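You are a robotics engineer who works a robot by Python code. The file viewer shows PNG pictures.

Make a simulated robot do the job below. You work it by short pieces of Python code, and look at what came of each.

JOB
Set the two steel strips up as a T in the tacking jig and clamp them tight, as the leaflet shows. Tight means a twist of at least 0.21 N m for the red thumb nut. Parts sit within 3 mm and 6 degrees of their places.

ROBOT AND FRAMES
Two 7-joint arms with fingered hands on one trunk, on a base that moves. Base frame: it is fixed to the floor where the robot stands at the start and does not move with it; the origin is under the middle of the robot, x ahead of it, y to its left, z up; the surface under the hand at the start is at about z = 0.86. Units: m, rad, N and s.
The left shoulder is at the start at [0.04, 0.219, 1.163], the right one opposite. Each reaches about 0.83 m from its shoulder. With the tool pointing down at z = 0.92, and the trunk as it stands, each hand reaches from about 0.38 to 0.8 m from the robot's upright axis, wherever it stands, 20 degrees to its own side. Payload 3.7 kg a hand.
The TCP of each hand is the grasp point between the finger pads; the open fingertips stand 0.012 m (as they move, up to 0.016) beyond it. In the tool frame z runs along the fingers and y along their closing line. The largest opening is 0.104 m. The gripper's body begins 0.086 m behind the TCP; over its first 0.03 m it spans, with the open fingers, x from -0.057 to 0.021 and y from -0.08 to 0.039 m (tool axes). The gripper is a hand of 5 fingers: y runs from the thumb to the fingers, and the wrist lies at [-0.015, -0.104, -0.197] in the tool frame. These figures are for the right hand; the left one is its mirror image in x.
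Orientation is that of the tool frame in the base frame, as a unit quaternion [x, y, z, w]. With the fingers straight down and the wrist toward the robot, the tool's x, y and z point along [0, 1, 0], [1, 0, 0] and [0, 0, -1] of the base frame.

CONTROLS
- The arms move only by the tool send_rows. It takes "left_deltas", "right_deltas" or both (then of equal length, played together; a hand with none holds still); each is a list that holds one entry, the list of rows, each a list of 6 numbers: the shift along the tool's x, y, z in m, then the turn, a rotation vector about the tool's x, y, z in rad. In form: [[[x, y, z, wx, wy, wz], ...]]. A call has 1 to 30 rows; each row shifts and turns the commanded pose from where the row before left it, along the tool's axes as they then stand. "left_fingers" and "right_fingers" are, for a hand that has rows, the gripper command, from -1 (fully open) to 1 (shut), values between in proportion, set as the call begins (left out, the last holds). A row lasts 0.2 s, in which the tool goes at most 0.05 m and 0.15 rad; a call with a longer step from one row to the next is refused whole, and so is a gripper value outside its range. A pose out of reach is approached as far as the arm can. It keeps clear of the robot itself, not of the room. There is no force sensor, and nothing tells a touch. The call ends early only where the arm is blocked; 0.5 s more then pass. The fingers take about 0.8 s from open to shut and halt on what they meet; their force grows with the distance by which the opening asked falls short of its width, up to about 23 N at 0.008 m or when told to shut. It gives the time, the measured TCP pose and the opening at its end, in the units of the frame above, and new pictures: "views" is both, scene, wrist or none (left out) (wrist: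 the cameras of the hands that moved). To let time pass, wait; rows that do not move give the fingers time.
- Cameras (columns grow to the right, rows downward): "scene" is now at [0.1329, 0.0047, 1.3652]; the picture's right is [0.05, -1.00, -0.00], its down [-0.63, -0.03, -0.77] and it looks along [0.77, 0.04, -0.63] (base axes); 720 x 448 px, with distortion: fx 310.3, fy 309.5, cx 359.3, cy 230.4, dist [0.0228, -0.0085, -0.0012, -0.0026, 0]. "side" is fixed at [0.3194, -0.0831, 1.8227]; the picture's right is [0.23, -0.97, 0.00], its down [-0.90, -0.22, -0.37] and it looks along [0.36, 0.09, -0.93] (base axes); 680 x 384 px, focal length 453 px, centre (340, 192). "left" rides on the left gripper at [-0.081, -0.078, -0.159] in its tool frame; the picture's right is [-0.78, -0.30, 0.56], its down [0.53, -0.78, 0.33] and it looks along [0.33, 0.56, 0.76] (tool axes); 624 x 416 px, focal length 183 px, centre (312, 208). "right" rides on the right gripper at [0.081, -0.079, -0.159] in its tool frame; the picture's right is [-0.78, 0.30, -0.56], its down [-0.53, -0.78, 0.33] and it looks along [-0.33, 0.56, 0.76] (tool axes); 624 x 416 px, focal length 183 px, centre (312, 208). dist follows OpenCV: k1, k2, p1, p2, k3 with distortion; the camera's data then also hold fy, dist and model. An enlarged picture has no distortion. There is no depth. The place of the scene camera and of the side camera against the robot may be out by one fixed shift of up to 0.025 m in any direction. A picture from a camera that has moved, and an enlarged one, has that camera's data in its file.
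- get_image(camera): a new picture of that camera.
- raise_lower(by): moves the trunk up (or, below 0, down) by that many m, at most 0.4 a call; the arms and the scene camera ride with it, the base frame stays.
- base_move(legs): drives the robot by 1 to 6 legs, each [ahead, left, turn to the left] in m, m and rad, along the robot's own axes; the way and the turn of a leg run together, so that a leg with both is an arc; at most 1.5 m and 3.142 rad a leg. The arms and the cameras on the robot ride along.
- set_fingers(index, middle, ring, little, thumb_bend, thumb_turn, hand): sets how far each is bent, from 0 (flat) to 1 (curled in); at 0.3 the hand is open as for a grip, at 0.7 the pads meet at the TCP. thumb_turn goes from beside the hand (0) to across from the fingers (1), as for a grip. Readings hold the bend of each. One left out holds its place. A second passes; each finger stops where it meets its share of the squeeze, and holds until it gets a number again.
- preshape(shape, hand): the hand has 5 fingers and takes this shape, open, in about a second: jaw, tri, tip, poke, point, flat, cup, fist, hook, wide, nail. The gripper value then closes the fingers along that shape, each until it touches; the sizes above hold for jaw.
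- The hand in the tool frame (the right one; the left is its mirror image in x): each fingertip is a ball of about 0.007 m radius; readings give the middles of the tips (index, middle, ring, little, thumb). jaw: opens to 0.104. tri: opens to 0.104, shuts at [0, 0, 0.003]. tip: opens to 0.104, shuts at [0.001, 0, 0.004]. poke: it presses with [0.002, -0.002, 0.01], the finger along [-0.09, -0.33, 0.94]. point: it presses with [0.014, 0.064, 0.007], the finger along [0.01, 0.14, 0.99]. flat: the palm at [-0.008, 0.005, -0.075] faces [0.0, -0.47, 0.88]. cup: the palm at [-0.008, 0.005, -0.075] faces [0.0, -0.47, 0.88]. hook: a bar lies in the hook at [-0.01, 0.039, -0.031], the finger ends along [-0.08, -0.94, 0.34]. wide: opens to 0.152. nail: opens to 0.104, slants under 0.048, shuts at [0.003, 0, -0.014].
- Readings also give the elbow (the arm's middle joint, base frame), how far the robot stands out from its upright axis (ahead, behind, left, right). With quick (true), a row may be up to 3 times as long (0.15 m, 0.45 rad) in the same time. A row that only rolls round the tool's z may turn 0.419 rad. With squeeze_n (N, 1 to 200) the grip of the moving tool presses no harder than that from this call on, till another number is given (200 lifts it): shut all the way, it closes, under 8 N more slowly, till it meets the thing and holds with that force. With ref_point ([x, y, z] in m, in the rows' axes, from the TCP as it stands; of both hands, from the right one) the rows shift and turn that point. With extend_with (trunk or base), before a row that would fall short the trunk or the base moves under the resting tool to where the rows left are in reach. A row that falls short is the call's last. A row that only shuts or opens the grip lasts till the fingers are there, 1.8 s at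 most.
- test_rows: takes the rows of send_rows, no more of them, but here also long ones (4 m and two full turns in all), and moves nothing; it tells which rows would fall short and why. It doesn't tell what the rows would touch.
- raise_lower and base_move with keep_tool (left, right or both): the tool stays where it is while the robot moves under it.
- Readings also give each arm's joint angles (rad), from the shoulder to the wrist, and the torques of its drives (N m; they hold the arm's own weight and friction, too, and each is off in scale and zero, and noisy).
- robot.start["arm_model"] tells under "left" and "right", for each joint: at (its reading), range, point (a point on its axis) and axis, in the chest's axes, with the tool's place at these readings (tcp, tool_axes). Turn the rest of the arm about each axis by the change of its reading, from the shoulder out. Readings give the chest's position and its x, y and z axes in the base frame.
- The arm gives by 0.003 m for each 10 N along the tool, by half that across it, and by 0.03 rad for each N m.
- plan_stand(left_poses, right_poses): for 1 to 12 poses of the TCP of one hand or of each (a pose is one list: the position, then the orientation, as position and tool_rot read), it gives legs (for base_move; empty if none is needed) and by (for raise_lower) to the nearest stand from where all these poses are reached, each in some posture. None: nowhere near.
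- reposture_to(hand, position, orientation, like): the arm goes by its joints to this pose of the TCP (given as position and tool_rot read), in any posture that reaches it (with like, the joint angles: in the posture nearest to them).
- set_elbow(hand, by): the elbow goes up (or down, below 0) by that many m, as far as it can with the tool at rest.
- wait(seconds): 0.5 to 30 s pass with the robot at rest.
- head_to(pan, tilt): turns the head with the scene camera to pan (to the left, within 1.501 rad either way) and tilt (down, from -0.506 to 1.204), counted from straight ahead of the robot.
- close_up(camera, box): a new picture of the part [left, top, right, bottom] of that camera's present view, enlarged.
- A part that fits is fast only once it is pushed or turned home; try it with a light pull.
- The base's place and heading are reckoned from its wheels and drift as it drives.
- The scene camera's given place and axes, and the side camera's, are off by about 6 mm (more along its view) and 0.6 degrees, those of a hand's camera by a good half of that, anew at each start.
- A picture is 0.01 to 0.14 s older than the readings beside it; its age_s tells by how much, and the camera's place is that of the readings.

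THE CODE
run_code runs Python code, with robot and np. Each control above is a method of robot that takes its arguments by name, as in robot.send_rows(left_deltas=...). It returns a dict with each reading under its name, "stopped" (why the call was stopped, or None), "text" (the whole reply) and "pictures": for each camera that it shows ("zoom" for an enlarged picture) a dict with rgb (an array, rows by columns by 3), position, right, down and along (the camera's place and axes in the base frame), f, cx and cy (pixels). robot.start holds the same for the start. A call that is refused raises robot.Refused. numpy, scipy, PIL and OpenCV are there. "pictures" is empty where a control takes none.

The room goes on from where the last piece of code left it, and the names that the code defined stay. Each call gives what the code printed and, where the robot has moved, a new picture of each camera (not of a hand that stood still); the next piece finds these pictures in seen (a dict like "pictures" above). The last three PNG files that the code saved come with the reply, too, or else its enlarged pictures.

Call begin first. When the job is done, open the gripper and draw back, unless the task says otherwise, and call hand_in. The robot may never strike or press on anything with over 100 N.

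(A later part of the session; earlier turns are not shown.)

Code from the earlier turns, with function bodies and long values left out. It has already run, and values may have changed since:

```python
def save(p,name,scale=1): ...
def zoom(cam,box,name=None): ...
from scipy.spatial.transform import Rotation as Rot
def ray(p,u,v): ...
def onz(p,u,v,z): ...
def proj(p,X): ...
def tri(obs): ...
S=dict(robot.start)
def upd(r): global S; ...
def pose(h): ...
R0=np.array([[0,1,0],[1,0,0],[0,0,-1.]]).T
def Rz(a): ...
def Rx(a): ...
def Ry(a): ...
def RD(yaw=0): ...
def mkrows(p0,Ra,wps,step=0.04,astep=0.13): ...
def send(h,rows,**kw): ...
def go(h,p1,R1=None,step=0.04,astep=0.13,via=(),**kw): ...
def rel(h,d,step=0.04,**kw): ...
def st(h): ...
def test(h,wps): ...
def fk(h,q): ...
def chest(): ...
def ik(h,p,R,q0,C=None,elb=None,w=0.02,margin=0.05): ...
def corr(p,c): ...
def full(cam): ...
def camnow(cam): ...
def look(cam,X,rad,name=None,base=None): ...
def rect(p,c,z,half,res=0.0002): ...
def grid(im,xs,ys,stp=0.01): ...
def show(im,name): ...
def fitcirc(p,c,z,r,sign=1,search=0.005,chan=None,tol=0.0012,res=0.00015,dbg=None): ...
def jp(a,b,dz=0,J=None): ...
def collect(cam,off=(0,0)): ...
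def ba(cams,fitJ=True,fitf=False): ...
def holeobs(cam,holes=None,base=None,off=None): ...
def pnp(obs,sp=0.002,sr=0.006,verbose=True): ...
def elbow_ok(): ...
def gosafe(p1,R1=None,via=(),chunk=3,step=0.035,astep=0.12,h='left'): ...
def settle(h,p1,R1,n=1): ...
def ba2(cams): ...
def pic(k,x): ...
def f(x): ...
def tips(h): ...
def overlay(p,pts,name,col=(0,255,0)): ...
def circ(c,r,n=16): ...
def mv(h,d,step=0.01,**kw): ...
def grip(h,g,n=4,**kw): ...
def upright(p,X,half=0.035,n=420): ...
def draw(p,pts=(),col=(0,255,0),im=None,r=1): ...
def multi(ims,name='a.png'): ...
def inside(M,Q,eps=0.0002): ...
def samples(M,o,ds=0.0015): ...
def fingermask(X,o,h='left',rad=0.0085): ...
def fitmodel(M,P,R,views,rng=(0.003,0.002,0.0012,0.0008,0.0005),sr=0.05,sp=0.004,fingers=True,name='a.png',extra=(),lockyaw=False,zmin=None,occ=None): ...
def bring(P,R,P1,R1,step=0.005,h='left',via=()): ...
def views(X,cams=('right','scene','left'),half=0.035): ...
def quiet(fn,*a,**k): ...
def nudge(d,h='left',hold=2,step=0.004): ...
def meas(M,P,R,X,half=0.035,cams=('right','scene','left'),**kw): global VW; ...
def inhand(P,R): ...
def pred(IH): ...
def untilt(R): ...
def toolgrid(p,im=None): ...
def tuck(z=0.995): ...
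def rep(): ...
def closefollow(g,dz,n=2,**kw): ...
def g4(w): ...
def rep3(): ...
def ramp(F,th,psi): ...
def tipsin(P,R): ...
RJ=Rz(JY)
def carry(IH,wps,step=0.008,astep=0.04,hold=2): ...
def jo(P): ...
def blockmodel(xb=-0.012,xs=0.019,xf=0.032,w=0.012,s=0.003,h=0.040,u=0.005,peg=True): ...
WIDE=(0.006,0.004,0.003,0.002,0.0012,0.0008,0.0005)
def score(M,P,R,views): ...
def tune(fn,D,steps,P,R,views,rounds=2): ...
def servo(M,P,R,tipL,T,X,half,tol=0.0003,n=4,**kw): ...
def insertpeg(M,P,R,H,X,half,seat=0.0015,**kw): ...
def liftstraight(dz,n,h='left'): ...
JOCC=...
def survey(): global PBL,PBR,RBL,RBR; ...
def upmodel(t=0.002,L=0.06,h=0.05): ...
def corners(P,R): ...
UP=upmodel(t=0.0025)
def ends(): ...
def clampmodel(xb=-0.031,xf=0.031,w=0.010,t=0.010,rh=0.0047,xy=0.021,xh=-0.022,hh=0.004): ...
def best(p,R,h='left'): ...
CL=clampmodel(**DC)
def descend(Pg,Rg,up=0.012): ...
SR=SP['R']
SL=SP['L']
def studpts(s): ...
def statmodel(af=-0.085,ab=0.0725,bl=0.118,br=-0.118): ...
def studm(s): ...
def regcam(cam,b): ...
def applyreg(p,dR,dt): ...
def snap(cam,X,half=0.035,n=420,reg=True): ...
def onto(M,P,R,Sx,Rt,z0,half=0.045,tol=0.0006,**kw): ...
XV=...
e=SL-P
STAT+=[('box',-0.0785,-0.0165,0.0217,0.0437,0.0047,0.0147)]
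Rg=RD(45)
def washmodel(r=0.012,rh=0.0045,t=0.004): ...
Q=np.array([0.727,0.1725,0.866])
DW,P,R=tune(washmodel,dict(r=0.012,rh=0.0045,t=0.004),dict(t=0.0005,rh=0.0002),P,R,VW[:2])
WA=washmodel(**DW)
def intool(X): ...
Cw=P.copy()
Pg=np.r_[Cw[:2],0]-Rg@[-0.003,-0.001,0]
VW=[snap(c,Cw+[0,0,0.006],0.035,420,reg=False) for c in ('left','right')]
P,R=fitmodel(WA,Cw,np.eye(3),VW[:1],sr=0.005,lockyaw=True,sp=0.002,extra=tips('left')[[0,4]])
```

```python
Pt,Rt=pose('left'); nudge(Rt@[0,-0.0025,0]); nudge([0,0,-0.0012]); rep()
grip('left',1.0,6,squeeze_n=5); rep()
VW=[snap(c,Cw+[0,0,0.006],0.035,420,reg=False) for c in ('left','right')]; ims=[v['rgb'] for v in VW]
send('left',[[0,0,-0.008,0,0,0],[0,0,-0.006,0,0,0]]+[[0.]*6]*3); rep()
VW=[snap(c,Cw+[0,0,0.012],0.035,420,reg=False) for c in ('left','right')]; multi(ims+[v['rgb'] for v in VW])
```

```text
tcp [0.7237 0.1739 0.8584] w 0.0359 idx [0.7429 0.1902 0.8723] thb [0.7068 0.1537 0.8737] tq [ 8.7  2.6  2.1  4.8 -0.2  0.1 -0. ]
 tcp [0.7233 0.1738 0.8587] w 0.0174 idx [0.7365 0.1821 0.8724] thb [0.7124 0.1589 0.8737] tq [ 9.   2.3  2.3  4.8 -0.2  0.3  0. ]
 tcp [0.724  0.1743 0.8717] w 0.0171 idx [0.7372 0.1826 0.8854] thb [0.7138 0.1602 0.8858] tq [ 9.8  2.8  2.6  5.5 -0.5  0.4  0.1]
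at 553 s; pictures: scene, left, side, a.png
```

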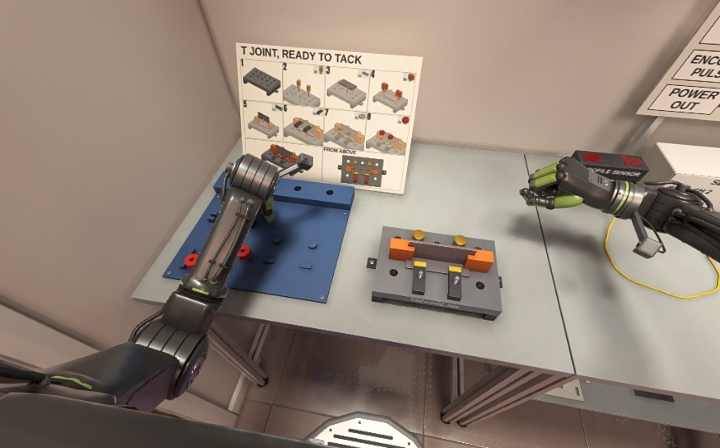

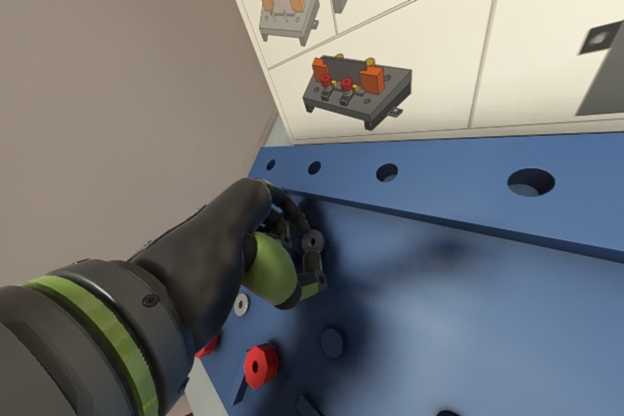

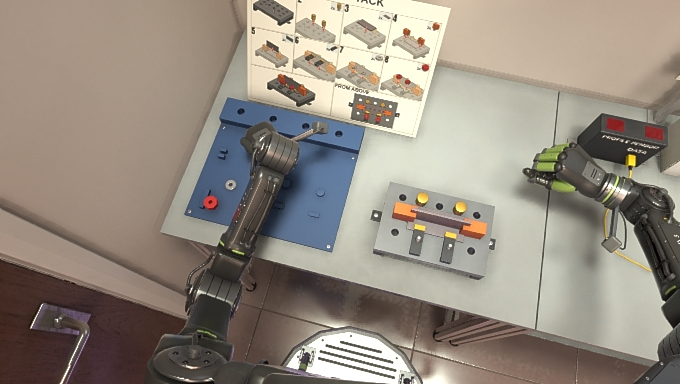

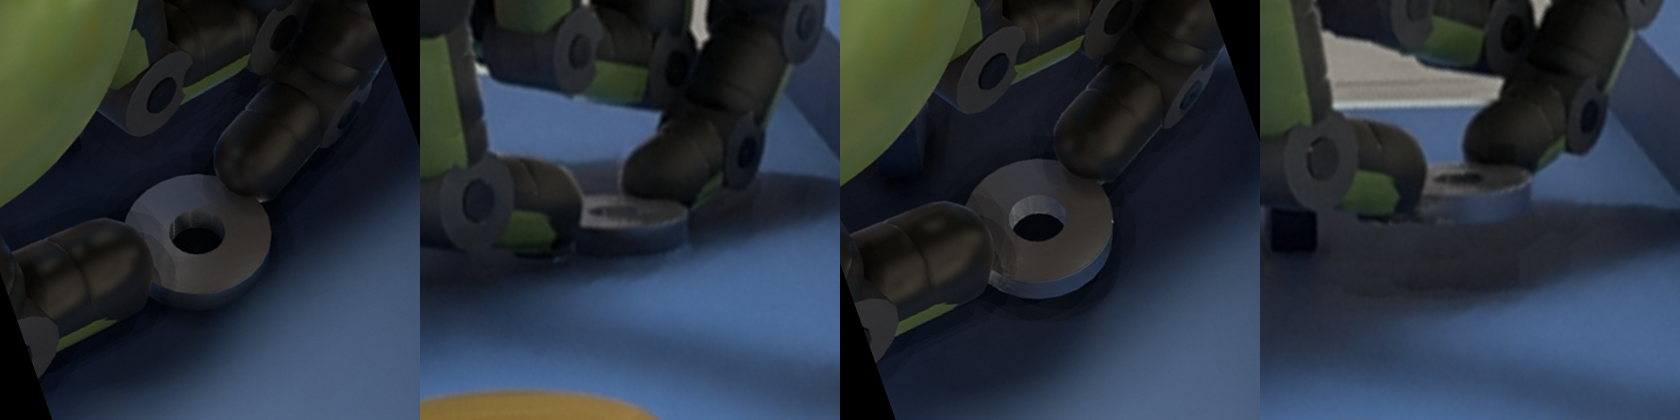

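```python
P,R=fitmodel(WA,pose('left')[0]+pose('left')[1]@[-0.003,-0.001,-0.005],np.eye(3),VW,sr=0.06,lockyaw=True,name=None); print(intool(P)*1000)
IHw=intool(P)
def wpose(X,Rt): return np.array(X)-Rt@IHw,Rt
def slowgo(wps,step=0.015,astep=0.07):
    p_,R_=pose('left'); return send('left',mkrows(p_,R_,wps,step,astep))
slowgo([wpose([0.715,0.15,0.915],RD(35))]); slowgo([wpose([0.66,0.04,0.94],RD(-25))]); st('left')
slowgo([wpose([0.585,-0.08,0.955],RD(-75))]); st('left')
Rw=RD(-95); slowgo([wpose(SR+[-0.004,0.03,0.048],Rw),wpose(SR+[0,0,0.045],Rw),wpose(SR+[0,0,0.037],Rw)]); nudge([0,0,0]); st('left')
Pt,Rt=pose('left'); XV=SR+[0,0,0.033]
P,R=meas(WA,Pt+Rt@IHw,np.eye(3),XV,half=0.03,rng=WIDE,sr=0.1,lockyaw=True,occ=JOCC,extra=studpts(SR)); print((P-SR)*1000,intool(P)*1000)
show(quiet(snap,'right',SR+[0.02,0,0.05],0.07,500,False)['rgb'],'b.png')
```

```text
fit inliers [(72, 75), (47, 60)] P [0.7255 0.1672 0.8785] rpy [-0.01 -2.33  0.  ]
[-6.0848 -3.9172 -6.8148]
left p [0.6686 0.0418 0.9341] rpy [ -0.22  -0.13 -24.65] w 0.0172 q [ 0.39  0.45 -0.29  2.01  0.59 -1.55  0.09] elb [0.3586, 0.2175, 0.9725] t 557.6
left p [ 0.5872 -0.0817  0.9482] rpy [ -0.33   0.16 -75.52] w 0.0172 q [ 0.53  0.38 -0.52  2.02  1.03 -1.63 -0.4 ] elb [0.397, 0.197, 0.9833] t 560.6
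left p [ 0.59   -0.2525  0.9362] rpy [  0.22   0.12 -94.7 ] w 0.0172 q [ 0.8   0.04 -0.9   1.6   1.04 -1.47 -0.53] elb [0.4672, 0.0844, 1.0196] t 564.4
 fit inliers [(25, 32), (70, 83), (69, 79)] P [ 0.5827 -0.2495  0.9408] rpy [-1.39  0.54 -0.01]
[ 0.6412 -1.9109 35.5302] [-7.5156 -2.4366 -4.6544]
at 564 s; pictures: scene, left, side, a.png, b.png
```

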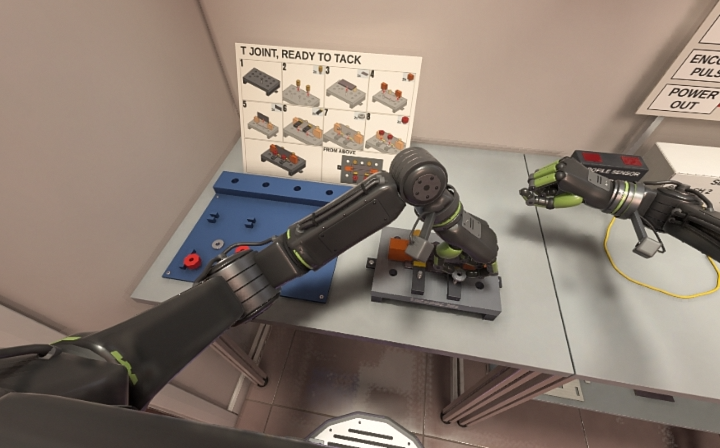

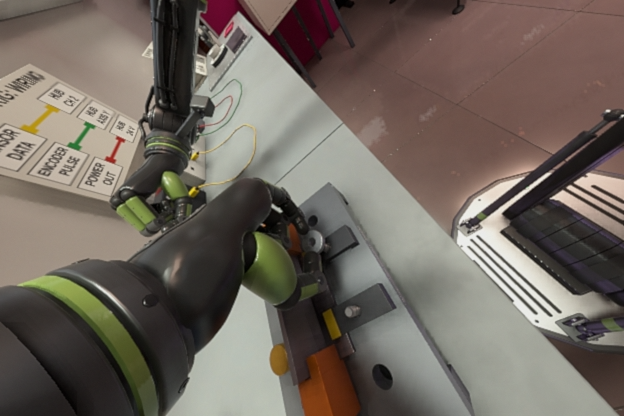

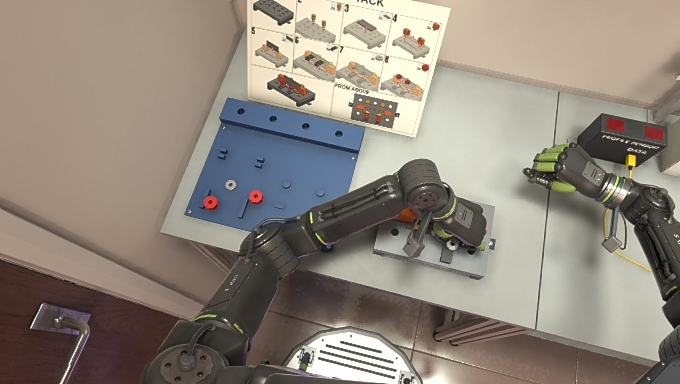

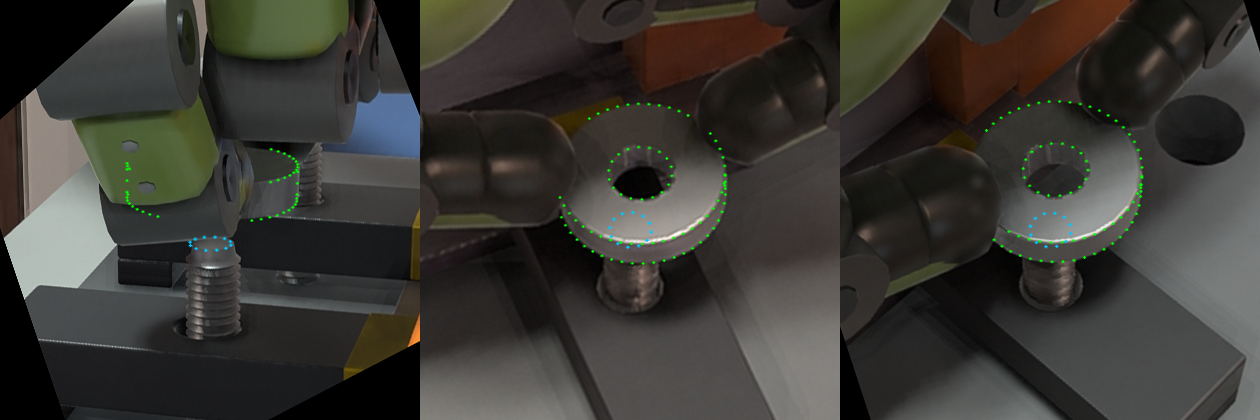

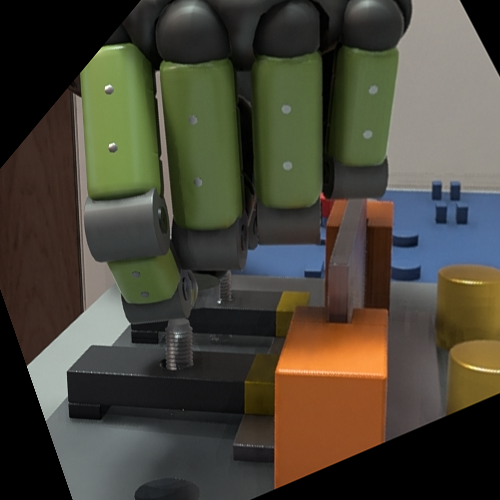

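```python
import inspect
print(pose('left'))
print(P,R)
```

```text
(array([ 0.59  , -0.2525,  0.9362]), array([[ 0.9966, -0.0819,  0.0041],
       [-0.0819, -0.9966,  0.0018],
       [ 0.0039, -0.0022, -1.    ]]))
[ 0.5827 -0.2495  0.9408] [[ 1.     -0.0001  0.0095]
 [-0.0001  0.9997  0.0242]
 [-0.0095 -0.0242  0.9997]]
at 564 s; pictures: none, as the robot has not moved
```

```python
print(WA,JOCC,WIDE,CL,UP)
V=[snap(c,SR+[0,0,0.04],0.07,n=520,reg=False) for c in ('right','scene','left')]
show(np.hstack([v['rgb'] for v in V]),'a.png')
```

```text
[('cyl', 0, 0, 0.012, 0, 0.005), ('cir', 0, 0, 0.0045, 0.005)] [('cyl', 0.04, 0.04, 0.012, 0, 0.026), ('cyl', 0.04, -0.04, 0.012, 0, 0.026), ('box', -0.012, 0.012, -0.093, -0.048, 0, 0.04), ('cyl', -0.048, 0.032, 0.004, 0, 0.028), ('cyl', -0.048, -0.032, 0.004, 0, 0.028), ('box', -0.012, 0.012, 0.048, 0.093, 0, 0.04), ('box', -0.0025, 0.0025, -0.06, 0.06, 0.005, 0.055), ('box', -0.079, -0.017, -0.043, -0.021, 0.0047, 0.0147), ('box', -0.079, -0.017, 0.021, 0.043, 0.0047, 0.0147)] (0.006, 0.004, 0.003, 0.002, 0.0012, 0.0008, 0.0005) [('box', -0.031, 0.031, -0.011, 0.011, 0, 0.01), ('box', -0.031, -0.022, -0.011, 0.011, -0.004, 0), ('cir', 0, 0, 0.0049, 0.01), ('seg', (0.021, -0.011, 0.01), (0.021, 0.011, 0.01)), ('seg', (0.021, -0.011, 0), (0.021, -0.011, 0.01)), ('seg', (0.021, 0.011, 0), (0.021, 0.011, 0.01))] [('box', -0.0025, 0.0025, -0.06, 0.06, 0, 0.05)]
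at 564 s; pictures: a.png
```

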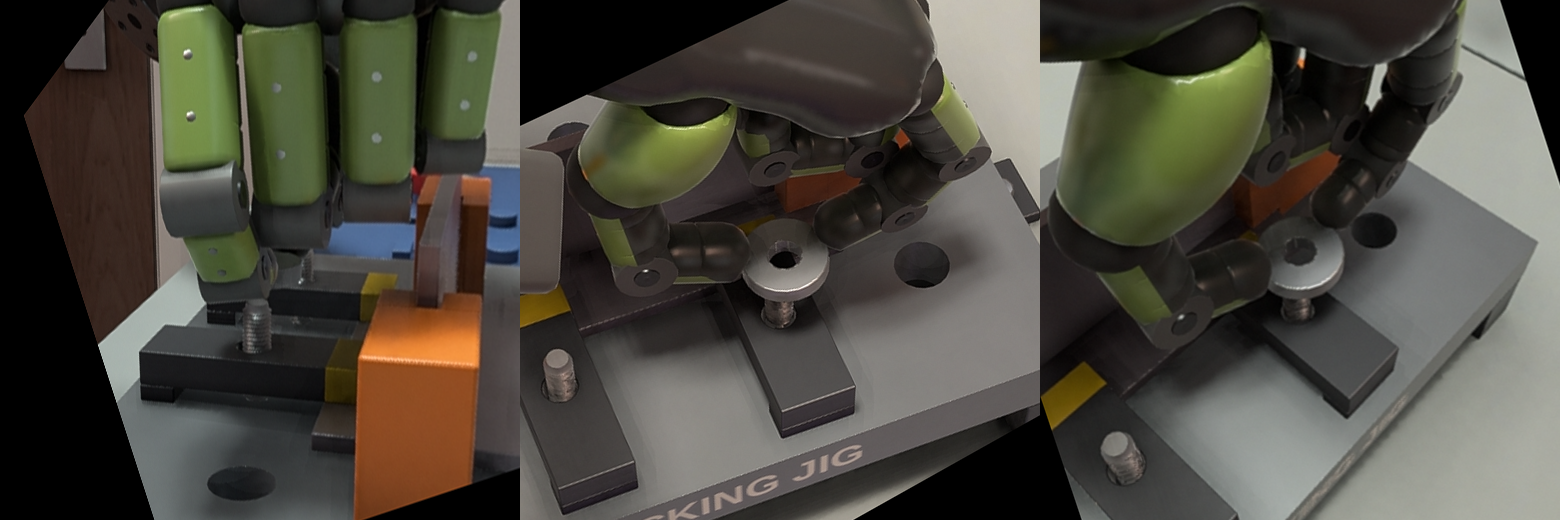

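```python
Rt=Ry(-4)@untilt(R)
P,R=onto(WA,P,R,SR,Rt,0.0305,half=0.03,lockyaw=True)
print((P-SR)*1000, pose('left')[0],S['left_grip_width'])
V=[snap(c,SR+[0,0,0.04],0.07,n=520,reg=False) for c in ('right','scene','left')]
show(np.hstack([v['rgb'] for v in V]),'b.png')
```

```text
fit inliers [(31, 35), (76, 87), (72, 80)] P [ 0.5817 -0.2467  0.9357] rpy [-0.28 -3.3   0.02]
[-0.3443  0.8247 30.4218]
  tip err [ 0.79 -0.45 -0.2 ] rpy [-0.7 -3.5  0. ]
  tip err [ 0.78 -0.29 -0.26] rpy [-0.7 -3.5  0. ]
  tip err [-0.16 -1.   -0.4 ] rpy [ 0.6 -3.3 -0. ]
[-0.1553 -0.9971 30.1038] [ 0.5888 -0.2501  0.9307] 0.0172
at 568 s; pictures: scene, left, side, a.png, b.png
```

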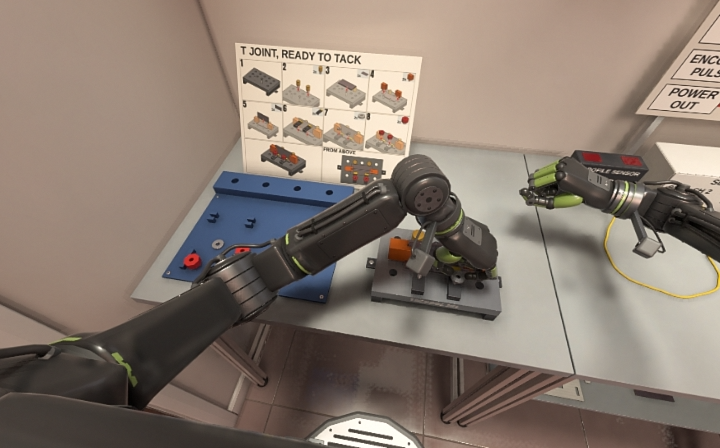

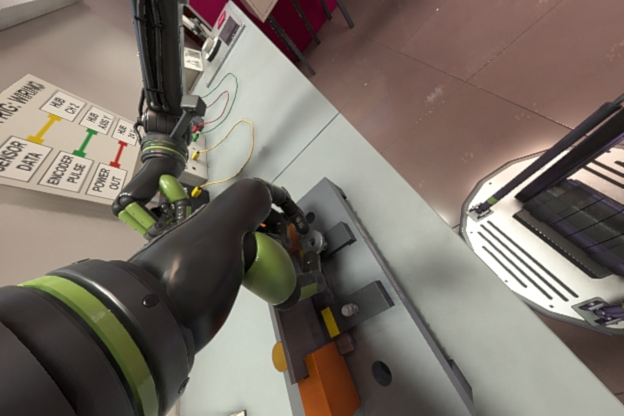

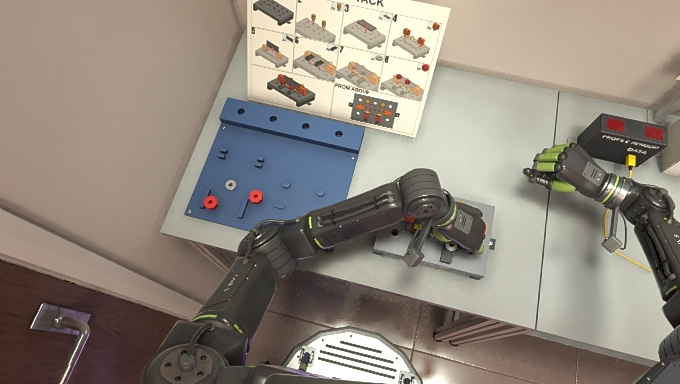

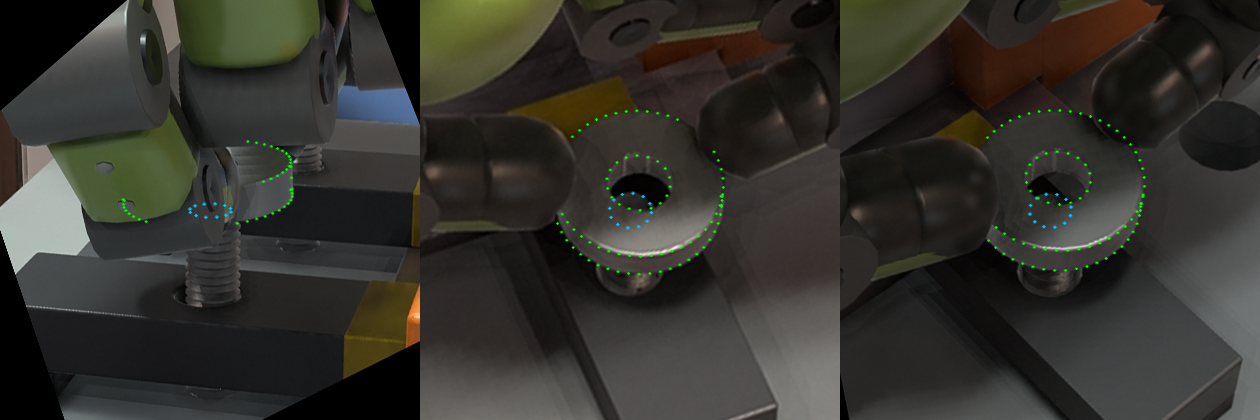

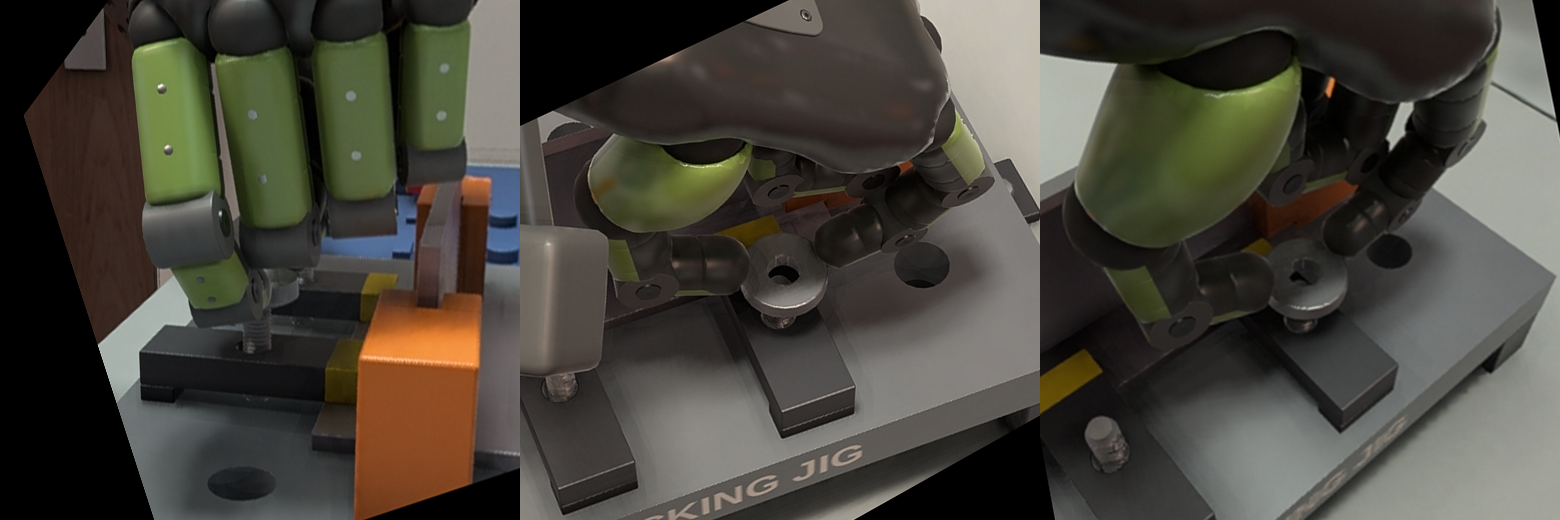

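```python
nudge([0.0001,0.0006,0]); nudge([0,0.0001,-0.004],step=0.002)
P,R=meas(WA,P+[0,0.0007,-0.004],R,SR+[0,0,0.028],half=0.03,occ=JOCC,extra=studpts(SR),lockyaw=True)
print((P-SR)*1000, pose('left')[0],S['left_grip_width'])
```

```text
fit inliers [(24, 29), (67, 84), (72, 82)] P [ 0.5823 -0.2471  0.9315] rpy [ 1.28 -3.76 -0.08]
[ 0.2369  0.4536 26.1974] [ 0.5906 -0.2484  0.9255] 0.0172
at 570 s; pictures: scene, left, side, a.png
```

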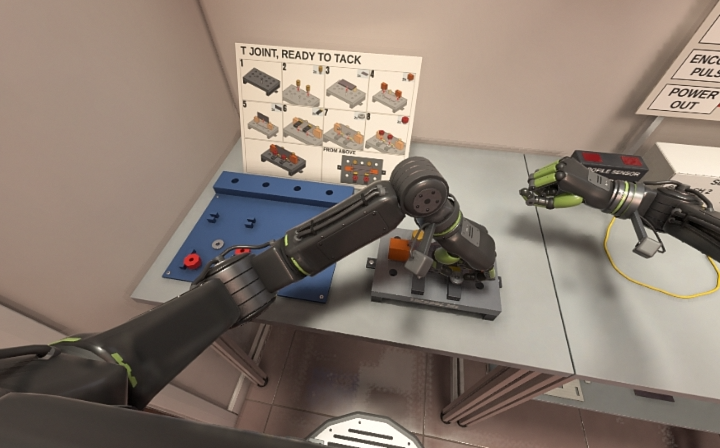

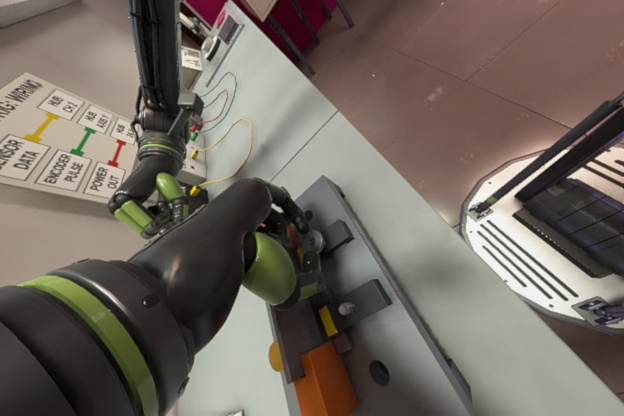

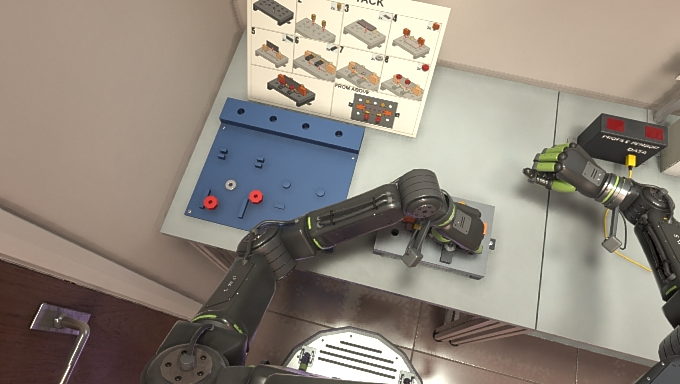

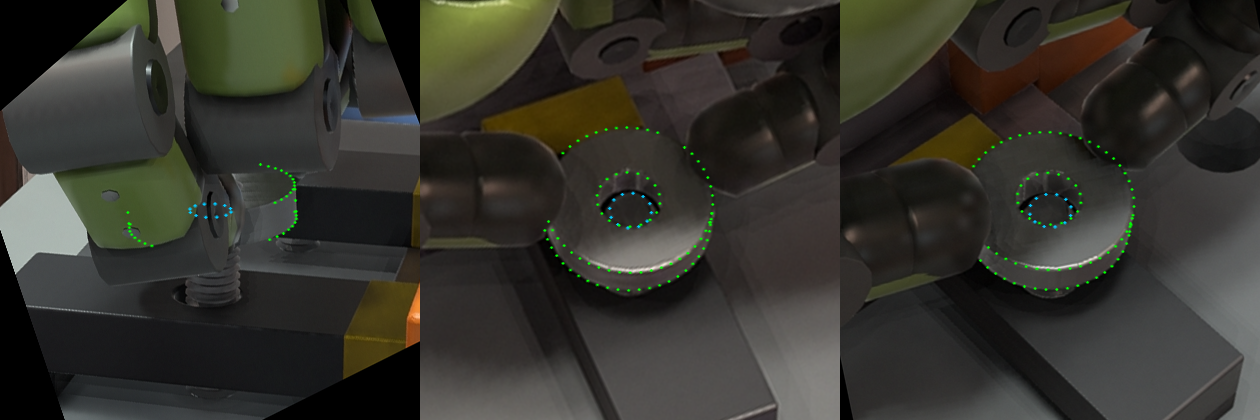

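```python
nudge([-0.0001,-0.0002,-0.005],step=0.002)
P,R=meas(WA,P+[0,0.0,-0.005],R,SR+[0,0,0.028],half=0.03,occ=JOCC,extra=studpts(SR),lockyaw=True)
print((P-SR)*1000, pose('left')[0],S['left_grip_width'])
V=[snap(c,SR+[0,0,0.04],0.07,n=520,reg=False) for c in ('right','scene','left')]
show(np.hstack([v['rgb'] for v in V]),'b.png')
```

```text
fit inliers [(15, 26), (66, 77), (64, 74)] P [ 0.582  -0.2475  0.9266] rpy [ 0.68 -3.12 -0.04]
[-0.0822  0.0246 21.3153] [ 0.5886 -0.2484  0.9216] 0.0173
at 571 s; pictures: scene, left, side, a.png, b.png
```

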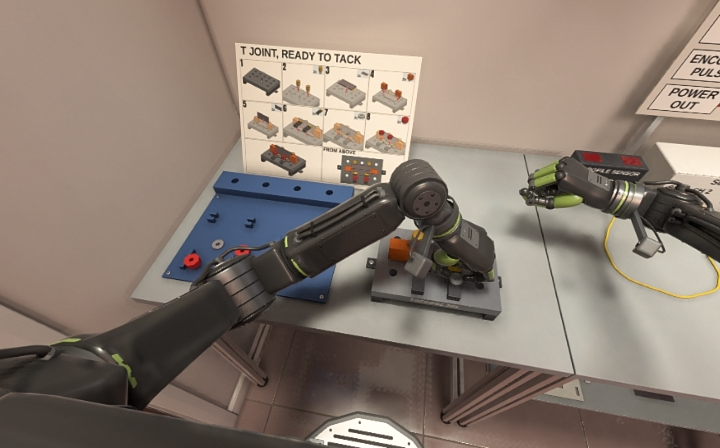

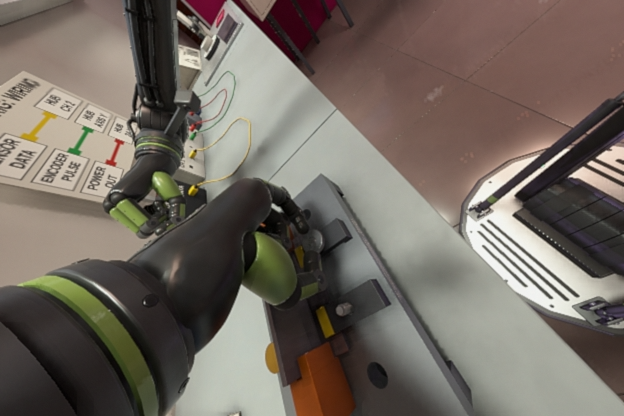

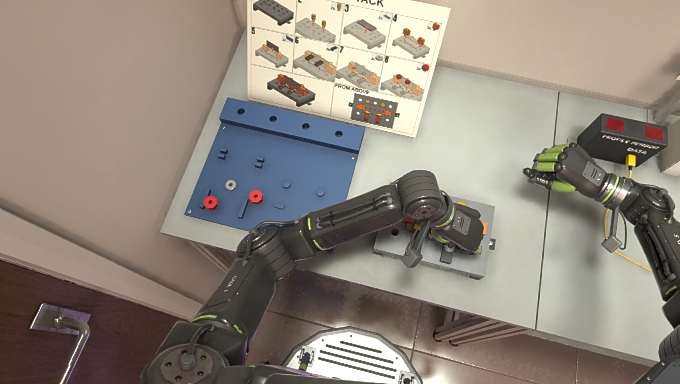

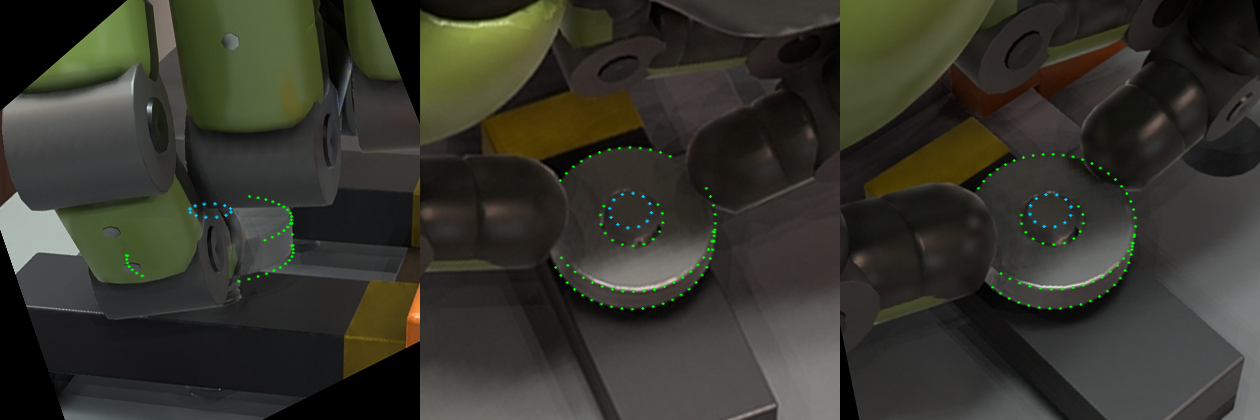

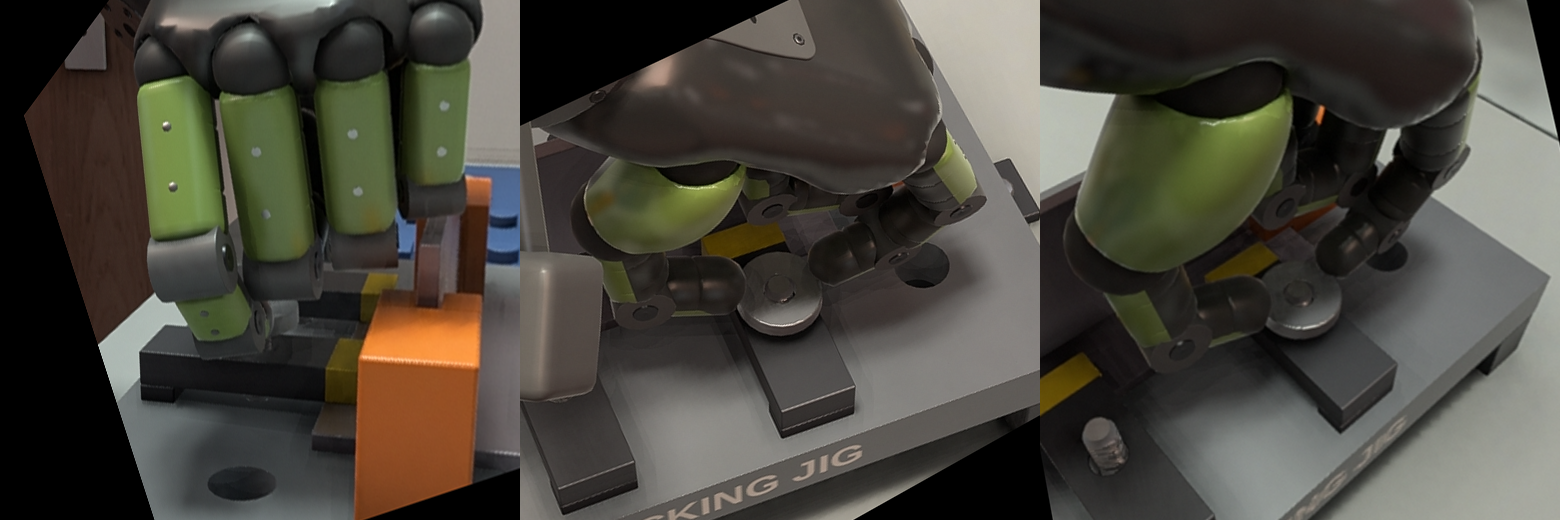

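```python
grip('left',g4(0.032),5); rep()
P,R=meas(WA,SR+[0,0,0.0147],untilt(R),SR+[0,0,0.028],half=0.03,occ=JOCC,extra=studpts(SR),lockyaw=True)
print((P-SR)*1000, pose('left')[0],S['left_grip_width'])
```

```text
tcp [ 0.5885 -0.2486  0.9217] w 0.0322 idx [ 0.5836 -0.2723  0.9337] thb [ 0.5878 -0.2247  0.9374] tq [11.  -4.1  4.6  4.5  0.4  0.6  0. ]
 fit inliers [(35, 37), (83, 93), (80, 93)] P [ 0.5823 -0.2474  0.9202] rpy [ 0.31 -0.57 -0.02]
[ 0.232   0.1533 14.8557] [ 0.5885 -0.2486  0.9217] 0.0322
at 573 s; pictures: scene, left, side, a.png
```

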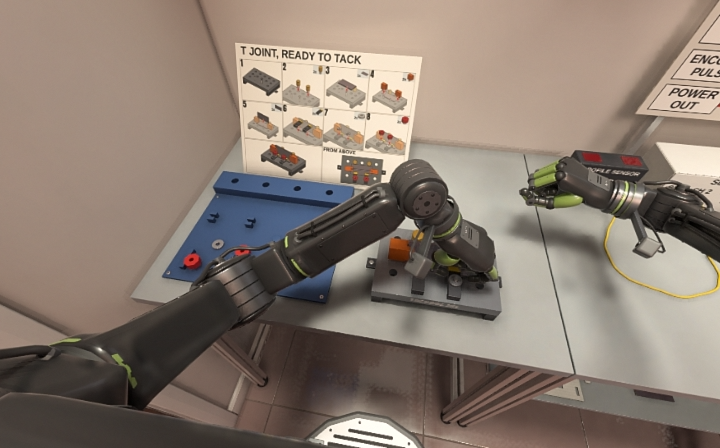

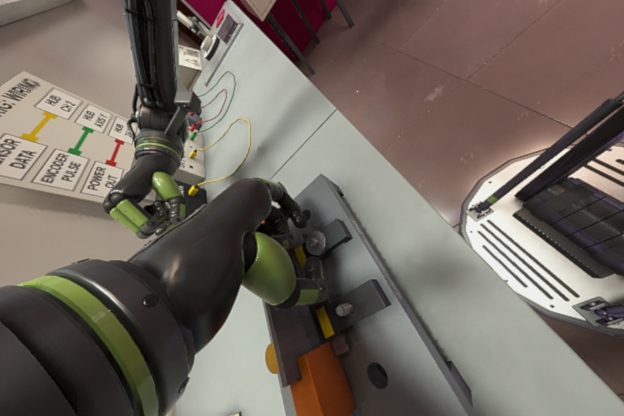

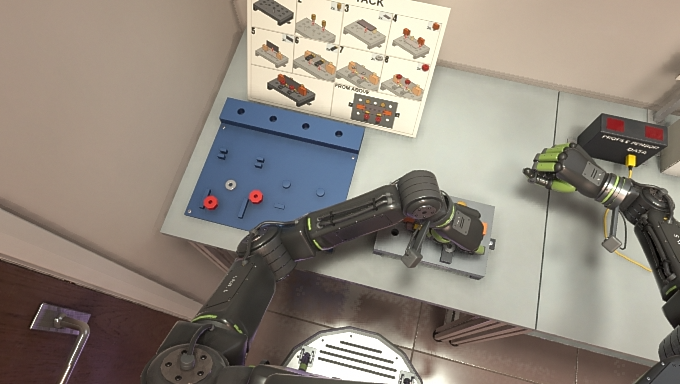

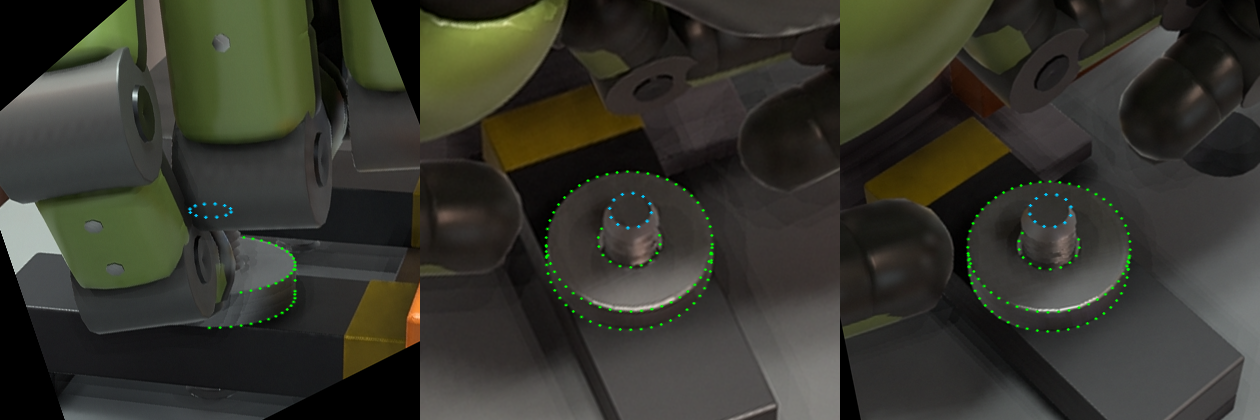

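```python
nudge([-0.002,0,0.02],step=0.007,hold=0); go('left',pose('left')[0]+[-0.01,0,0.07],step=0.025)
print(Pg,Rot.from_matrix(Rg@R0.T).as_euler('xyz',degrees=True),IHw,S['left_elbow'],S['left_joints'] if 'left_joints' in S else list(S.keys()))
Xc=np.array([0.6,0.22,0.87])
ims=[]
for c in ('scene','side'):
    p=look(c,Xc,0.11); im,xs,ys=rect(p,Xc,0.87,0.11,0.0003); ims.append(im)
multi(ims,'a.png')
```

```text
[0.726  0.1765 0.8645] [ 0.  0. 45.] [-0.0061 -0.0039 -0.0068] [0.4954, 0.0815, 1.0597] ['stopped', 'text', 't', 'left_position', 'left_tool_rot', 'left_grip_width', 'left_shape', 'left_bend', 'left_fingertips', 'left_joint angles', 'left_joint torques', 'left_elbow', 'right_position', 'right_tool_rot', 'right_grip_width', 'right_shape', 'right_bend', 'right_fingertips', 'right_joint angles', 'right_joint torques', 'right_elbow', 'trunk travel left (down, up)', 'robot x, y, heading', 'stands out', 'chest position', 'chest axes', 'head pan, tilt', 'pictures', 'arm_model', "left joints allow a turn about the tool's z of", 'stopped in row 3 (left hand)', 'taken', "right joints allow a turn about the tool's z of"]
at 575 s; pictures: scene, left, side, a.png
```

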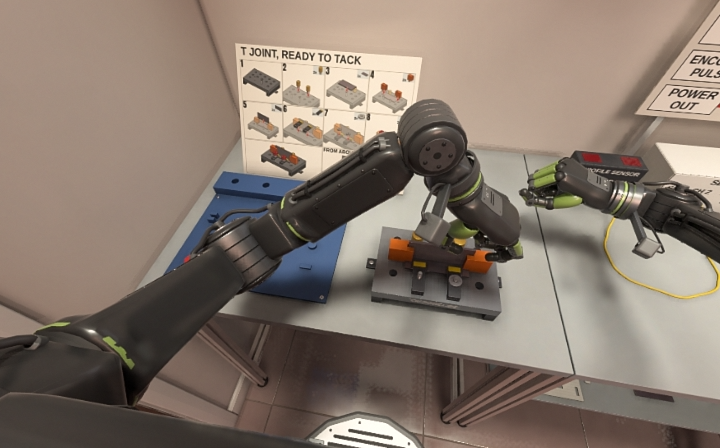

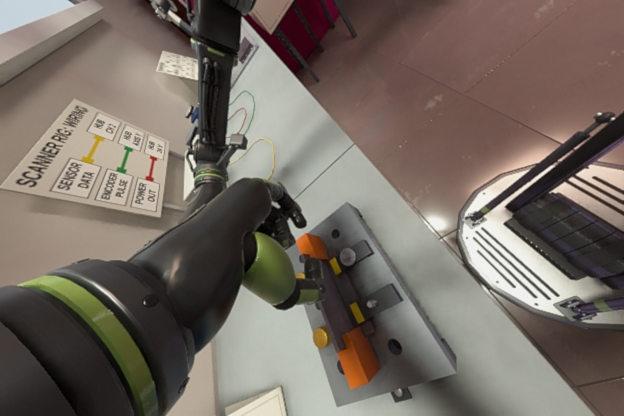

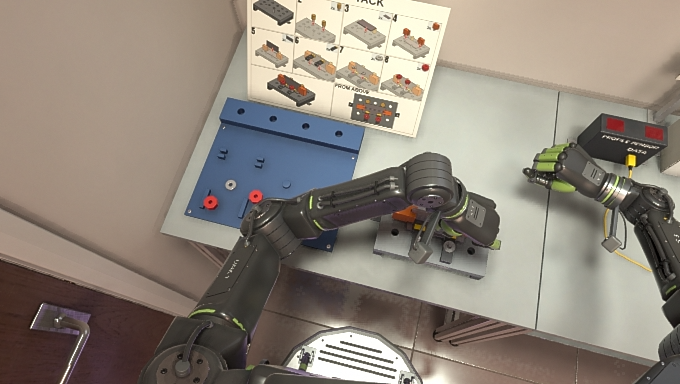

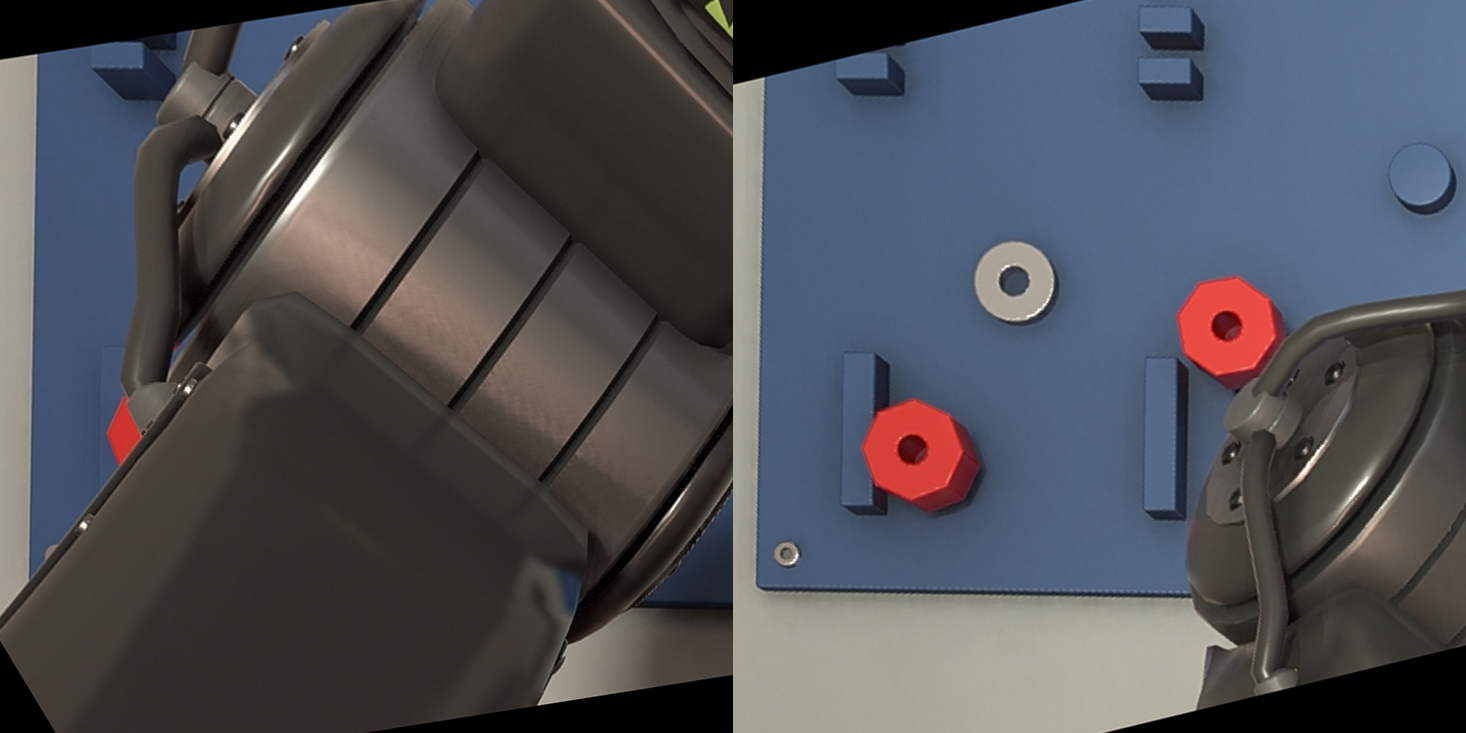

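```python
WB=np.array([0.6256,0.2463,0.866]); Rg=RD(15)
tuck(0.99)
ok=gosafe([0.60,-0.05,1.02],RD(-40)); print(ok,S['left_elbow']); tuck(0.97)
ok=ok and gosafe([0.62,0.12,1.0],RD(0)); print(ok,S['left_elbow']); tuck(0.96)
ok=ok and gosafe([0.625,0.246,0.95],Rg); print(ok,S['left_elbow'],S['left_joint angles'])
grip('left',g4(0.036),3); rep()
```

```text
True [0.4212, 0.2052, 1.0078]
elbow out [0.3789, 0.2514, 1.0032]
  -> [0.3744, 0.1859, 0.9673]
elbow out [0.3421, 0.2741, 1.0047]
  -> [0.3499, 0.2068, 0.9646]
True [0.3499, 0.2068, 0.9646]
True [0.289, 0.2332, 0.9584] [0.152, 0.475, 0.267, 2.122, 0.384, -1.703, 0.227]
 tcp [0.6222 0.246  0.9498] w 0.0356 idx [0.6472 0.2512 0.9623] thb [0.5972 0.2386 0.9646] tq [ 6.4  6.1  3.1  4.5 -0.   0.7  0. ]
at 587 s; pictures: scene, left, side
```

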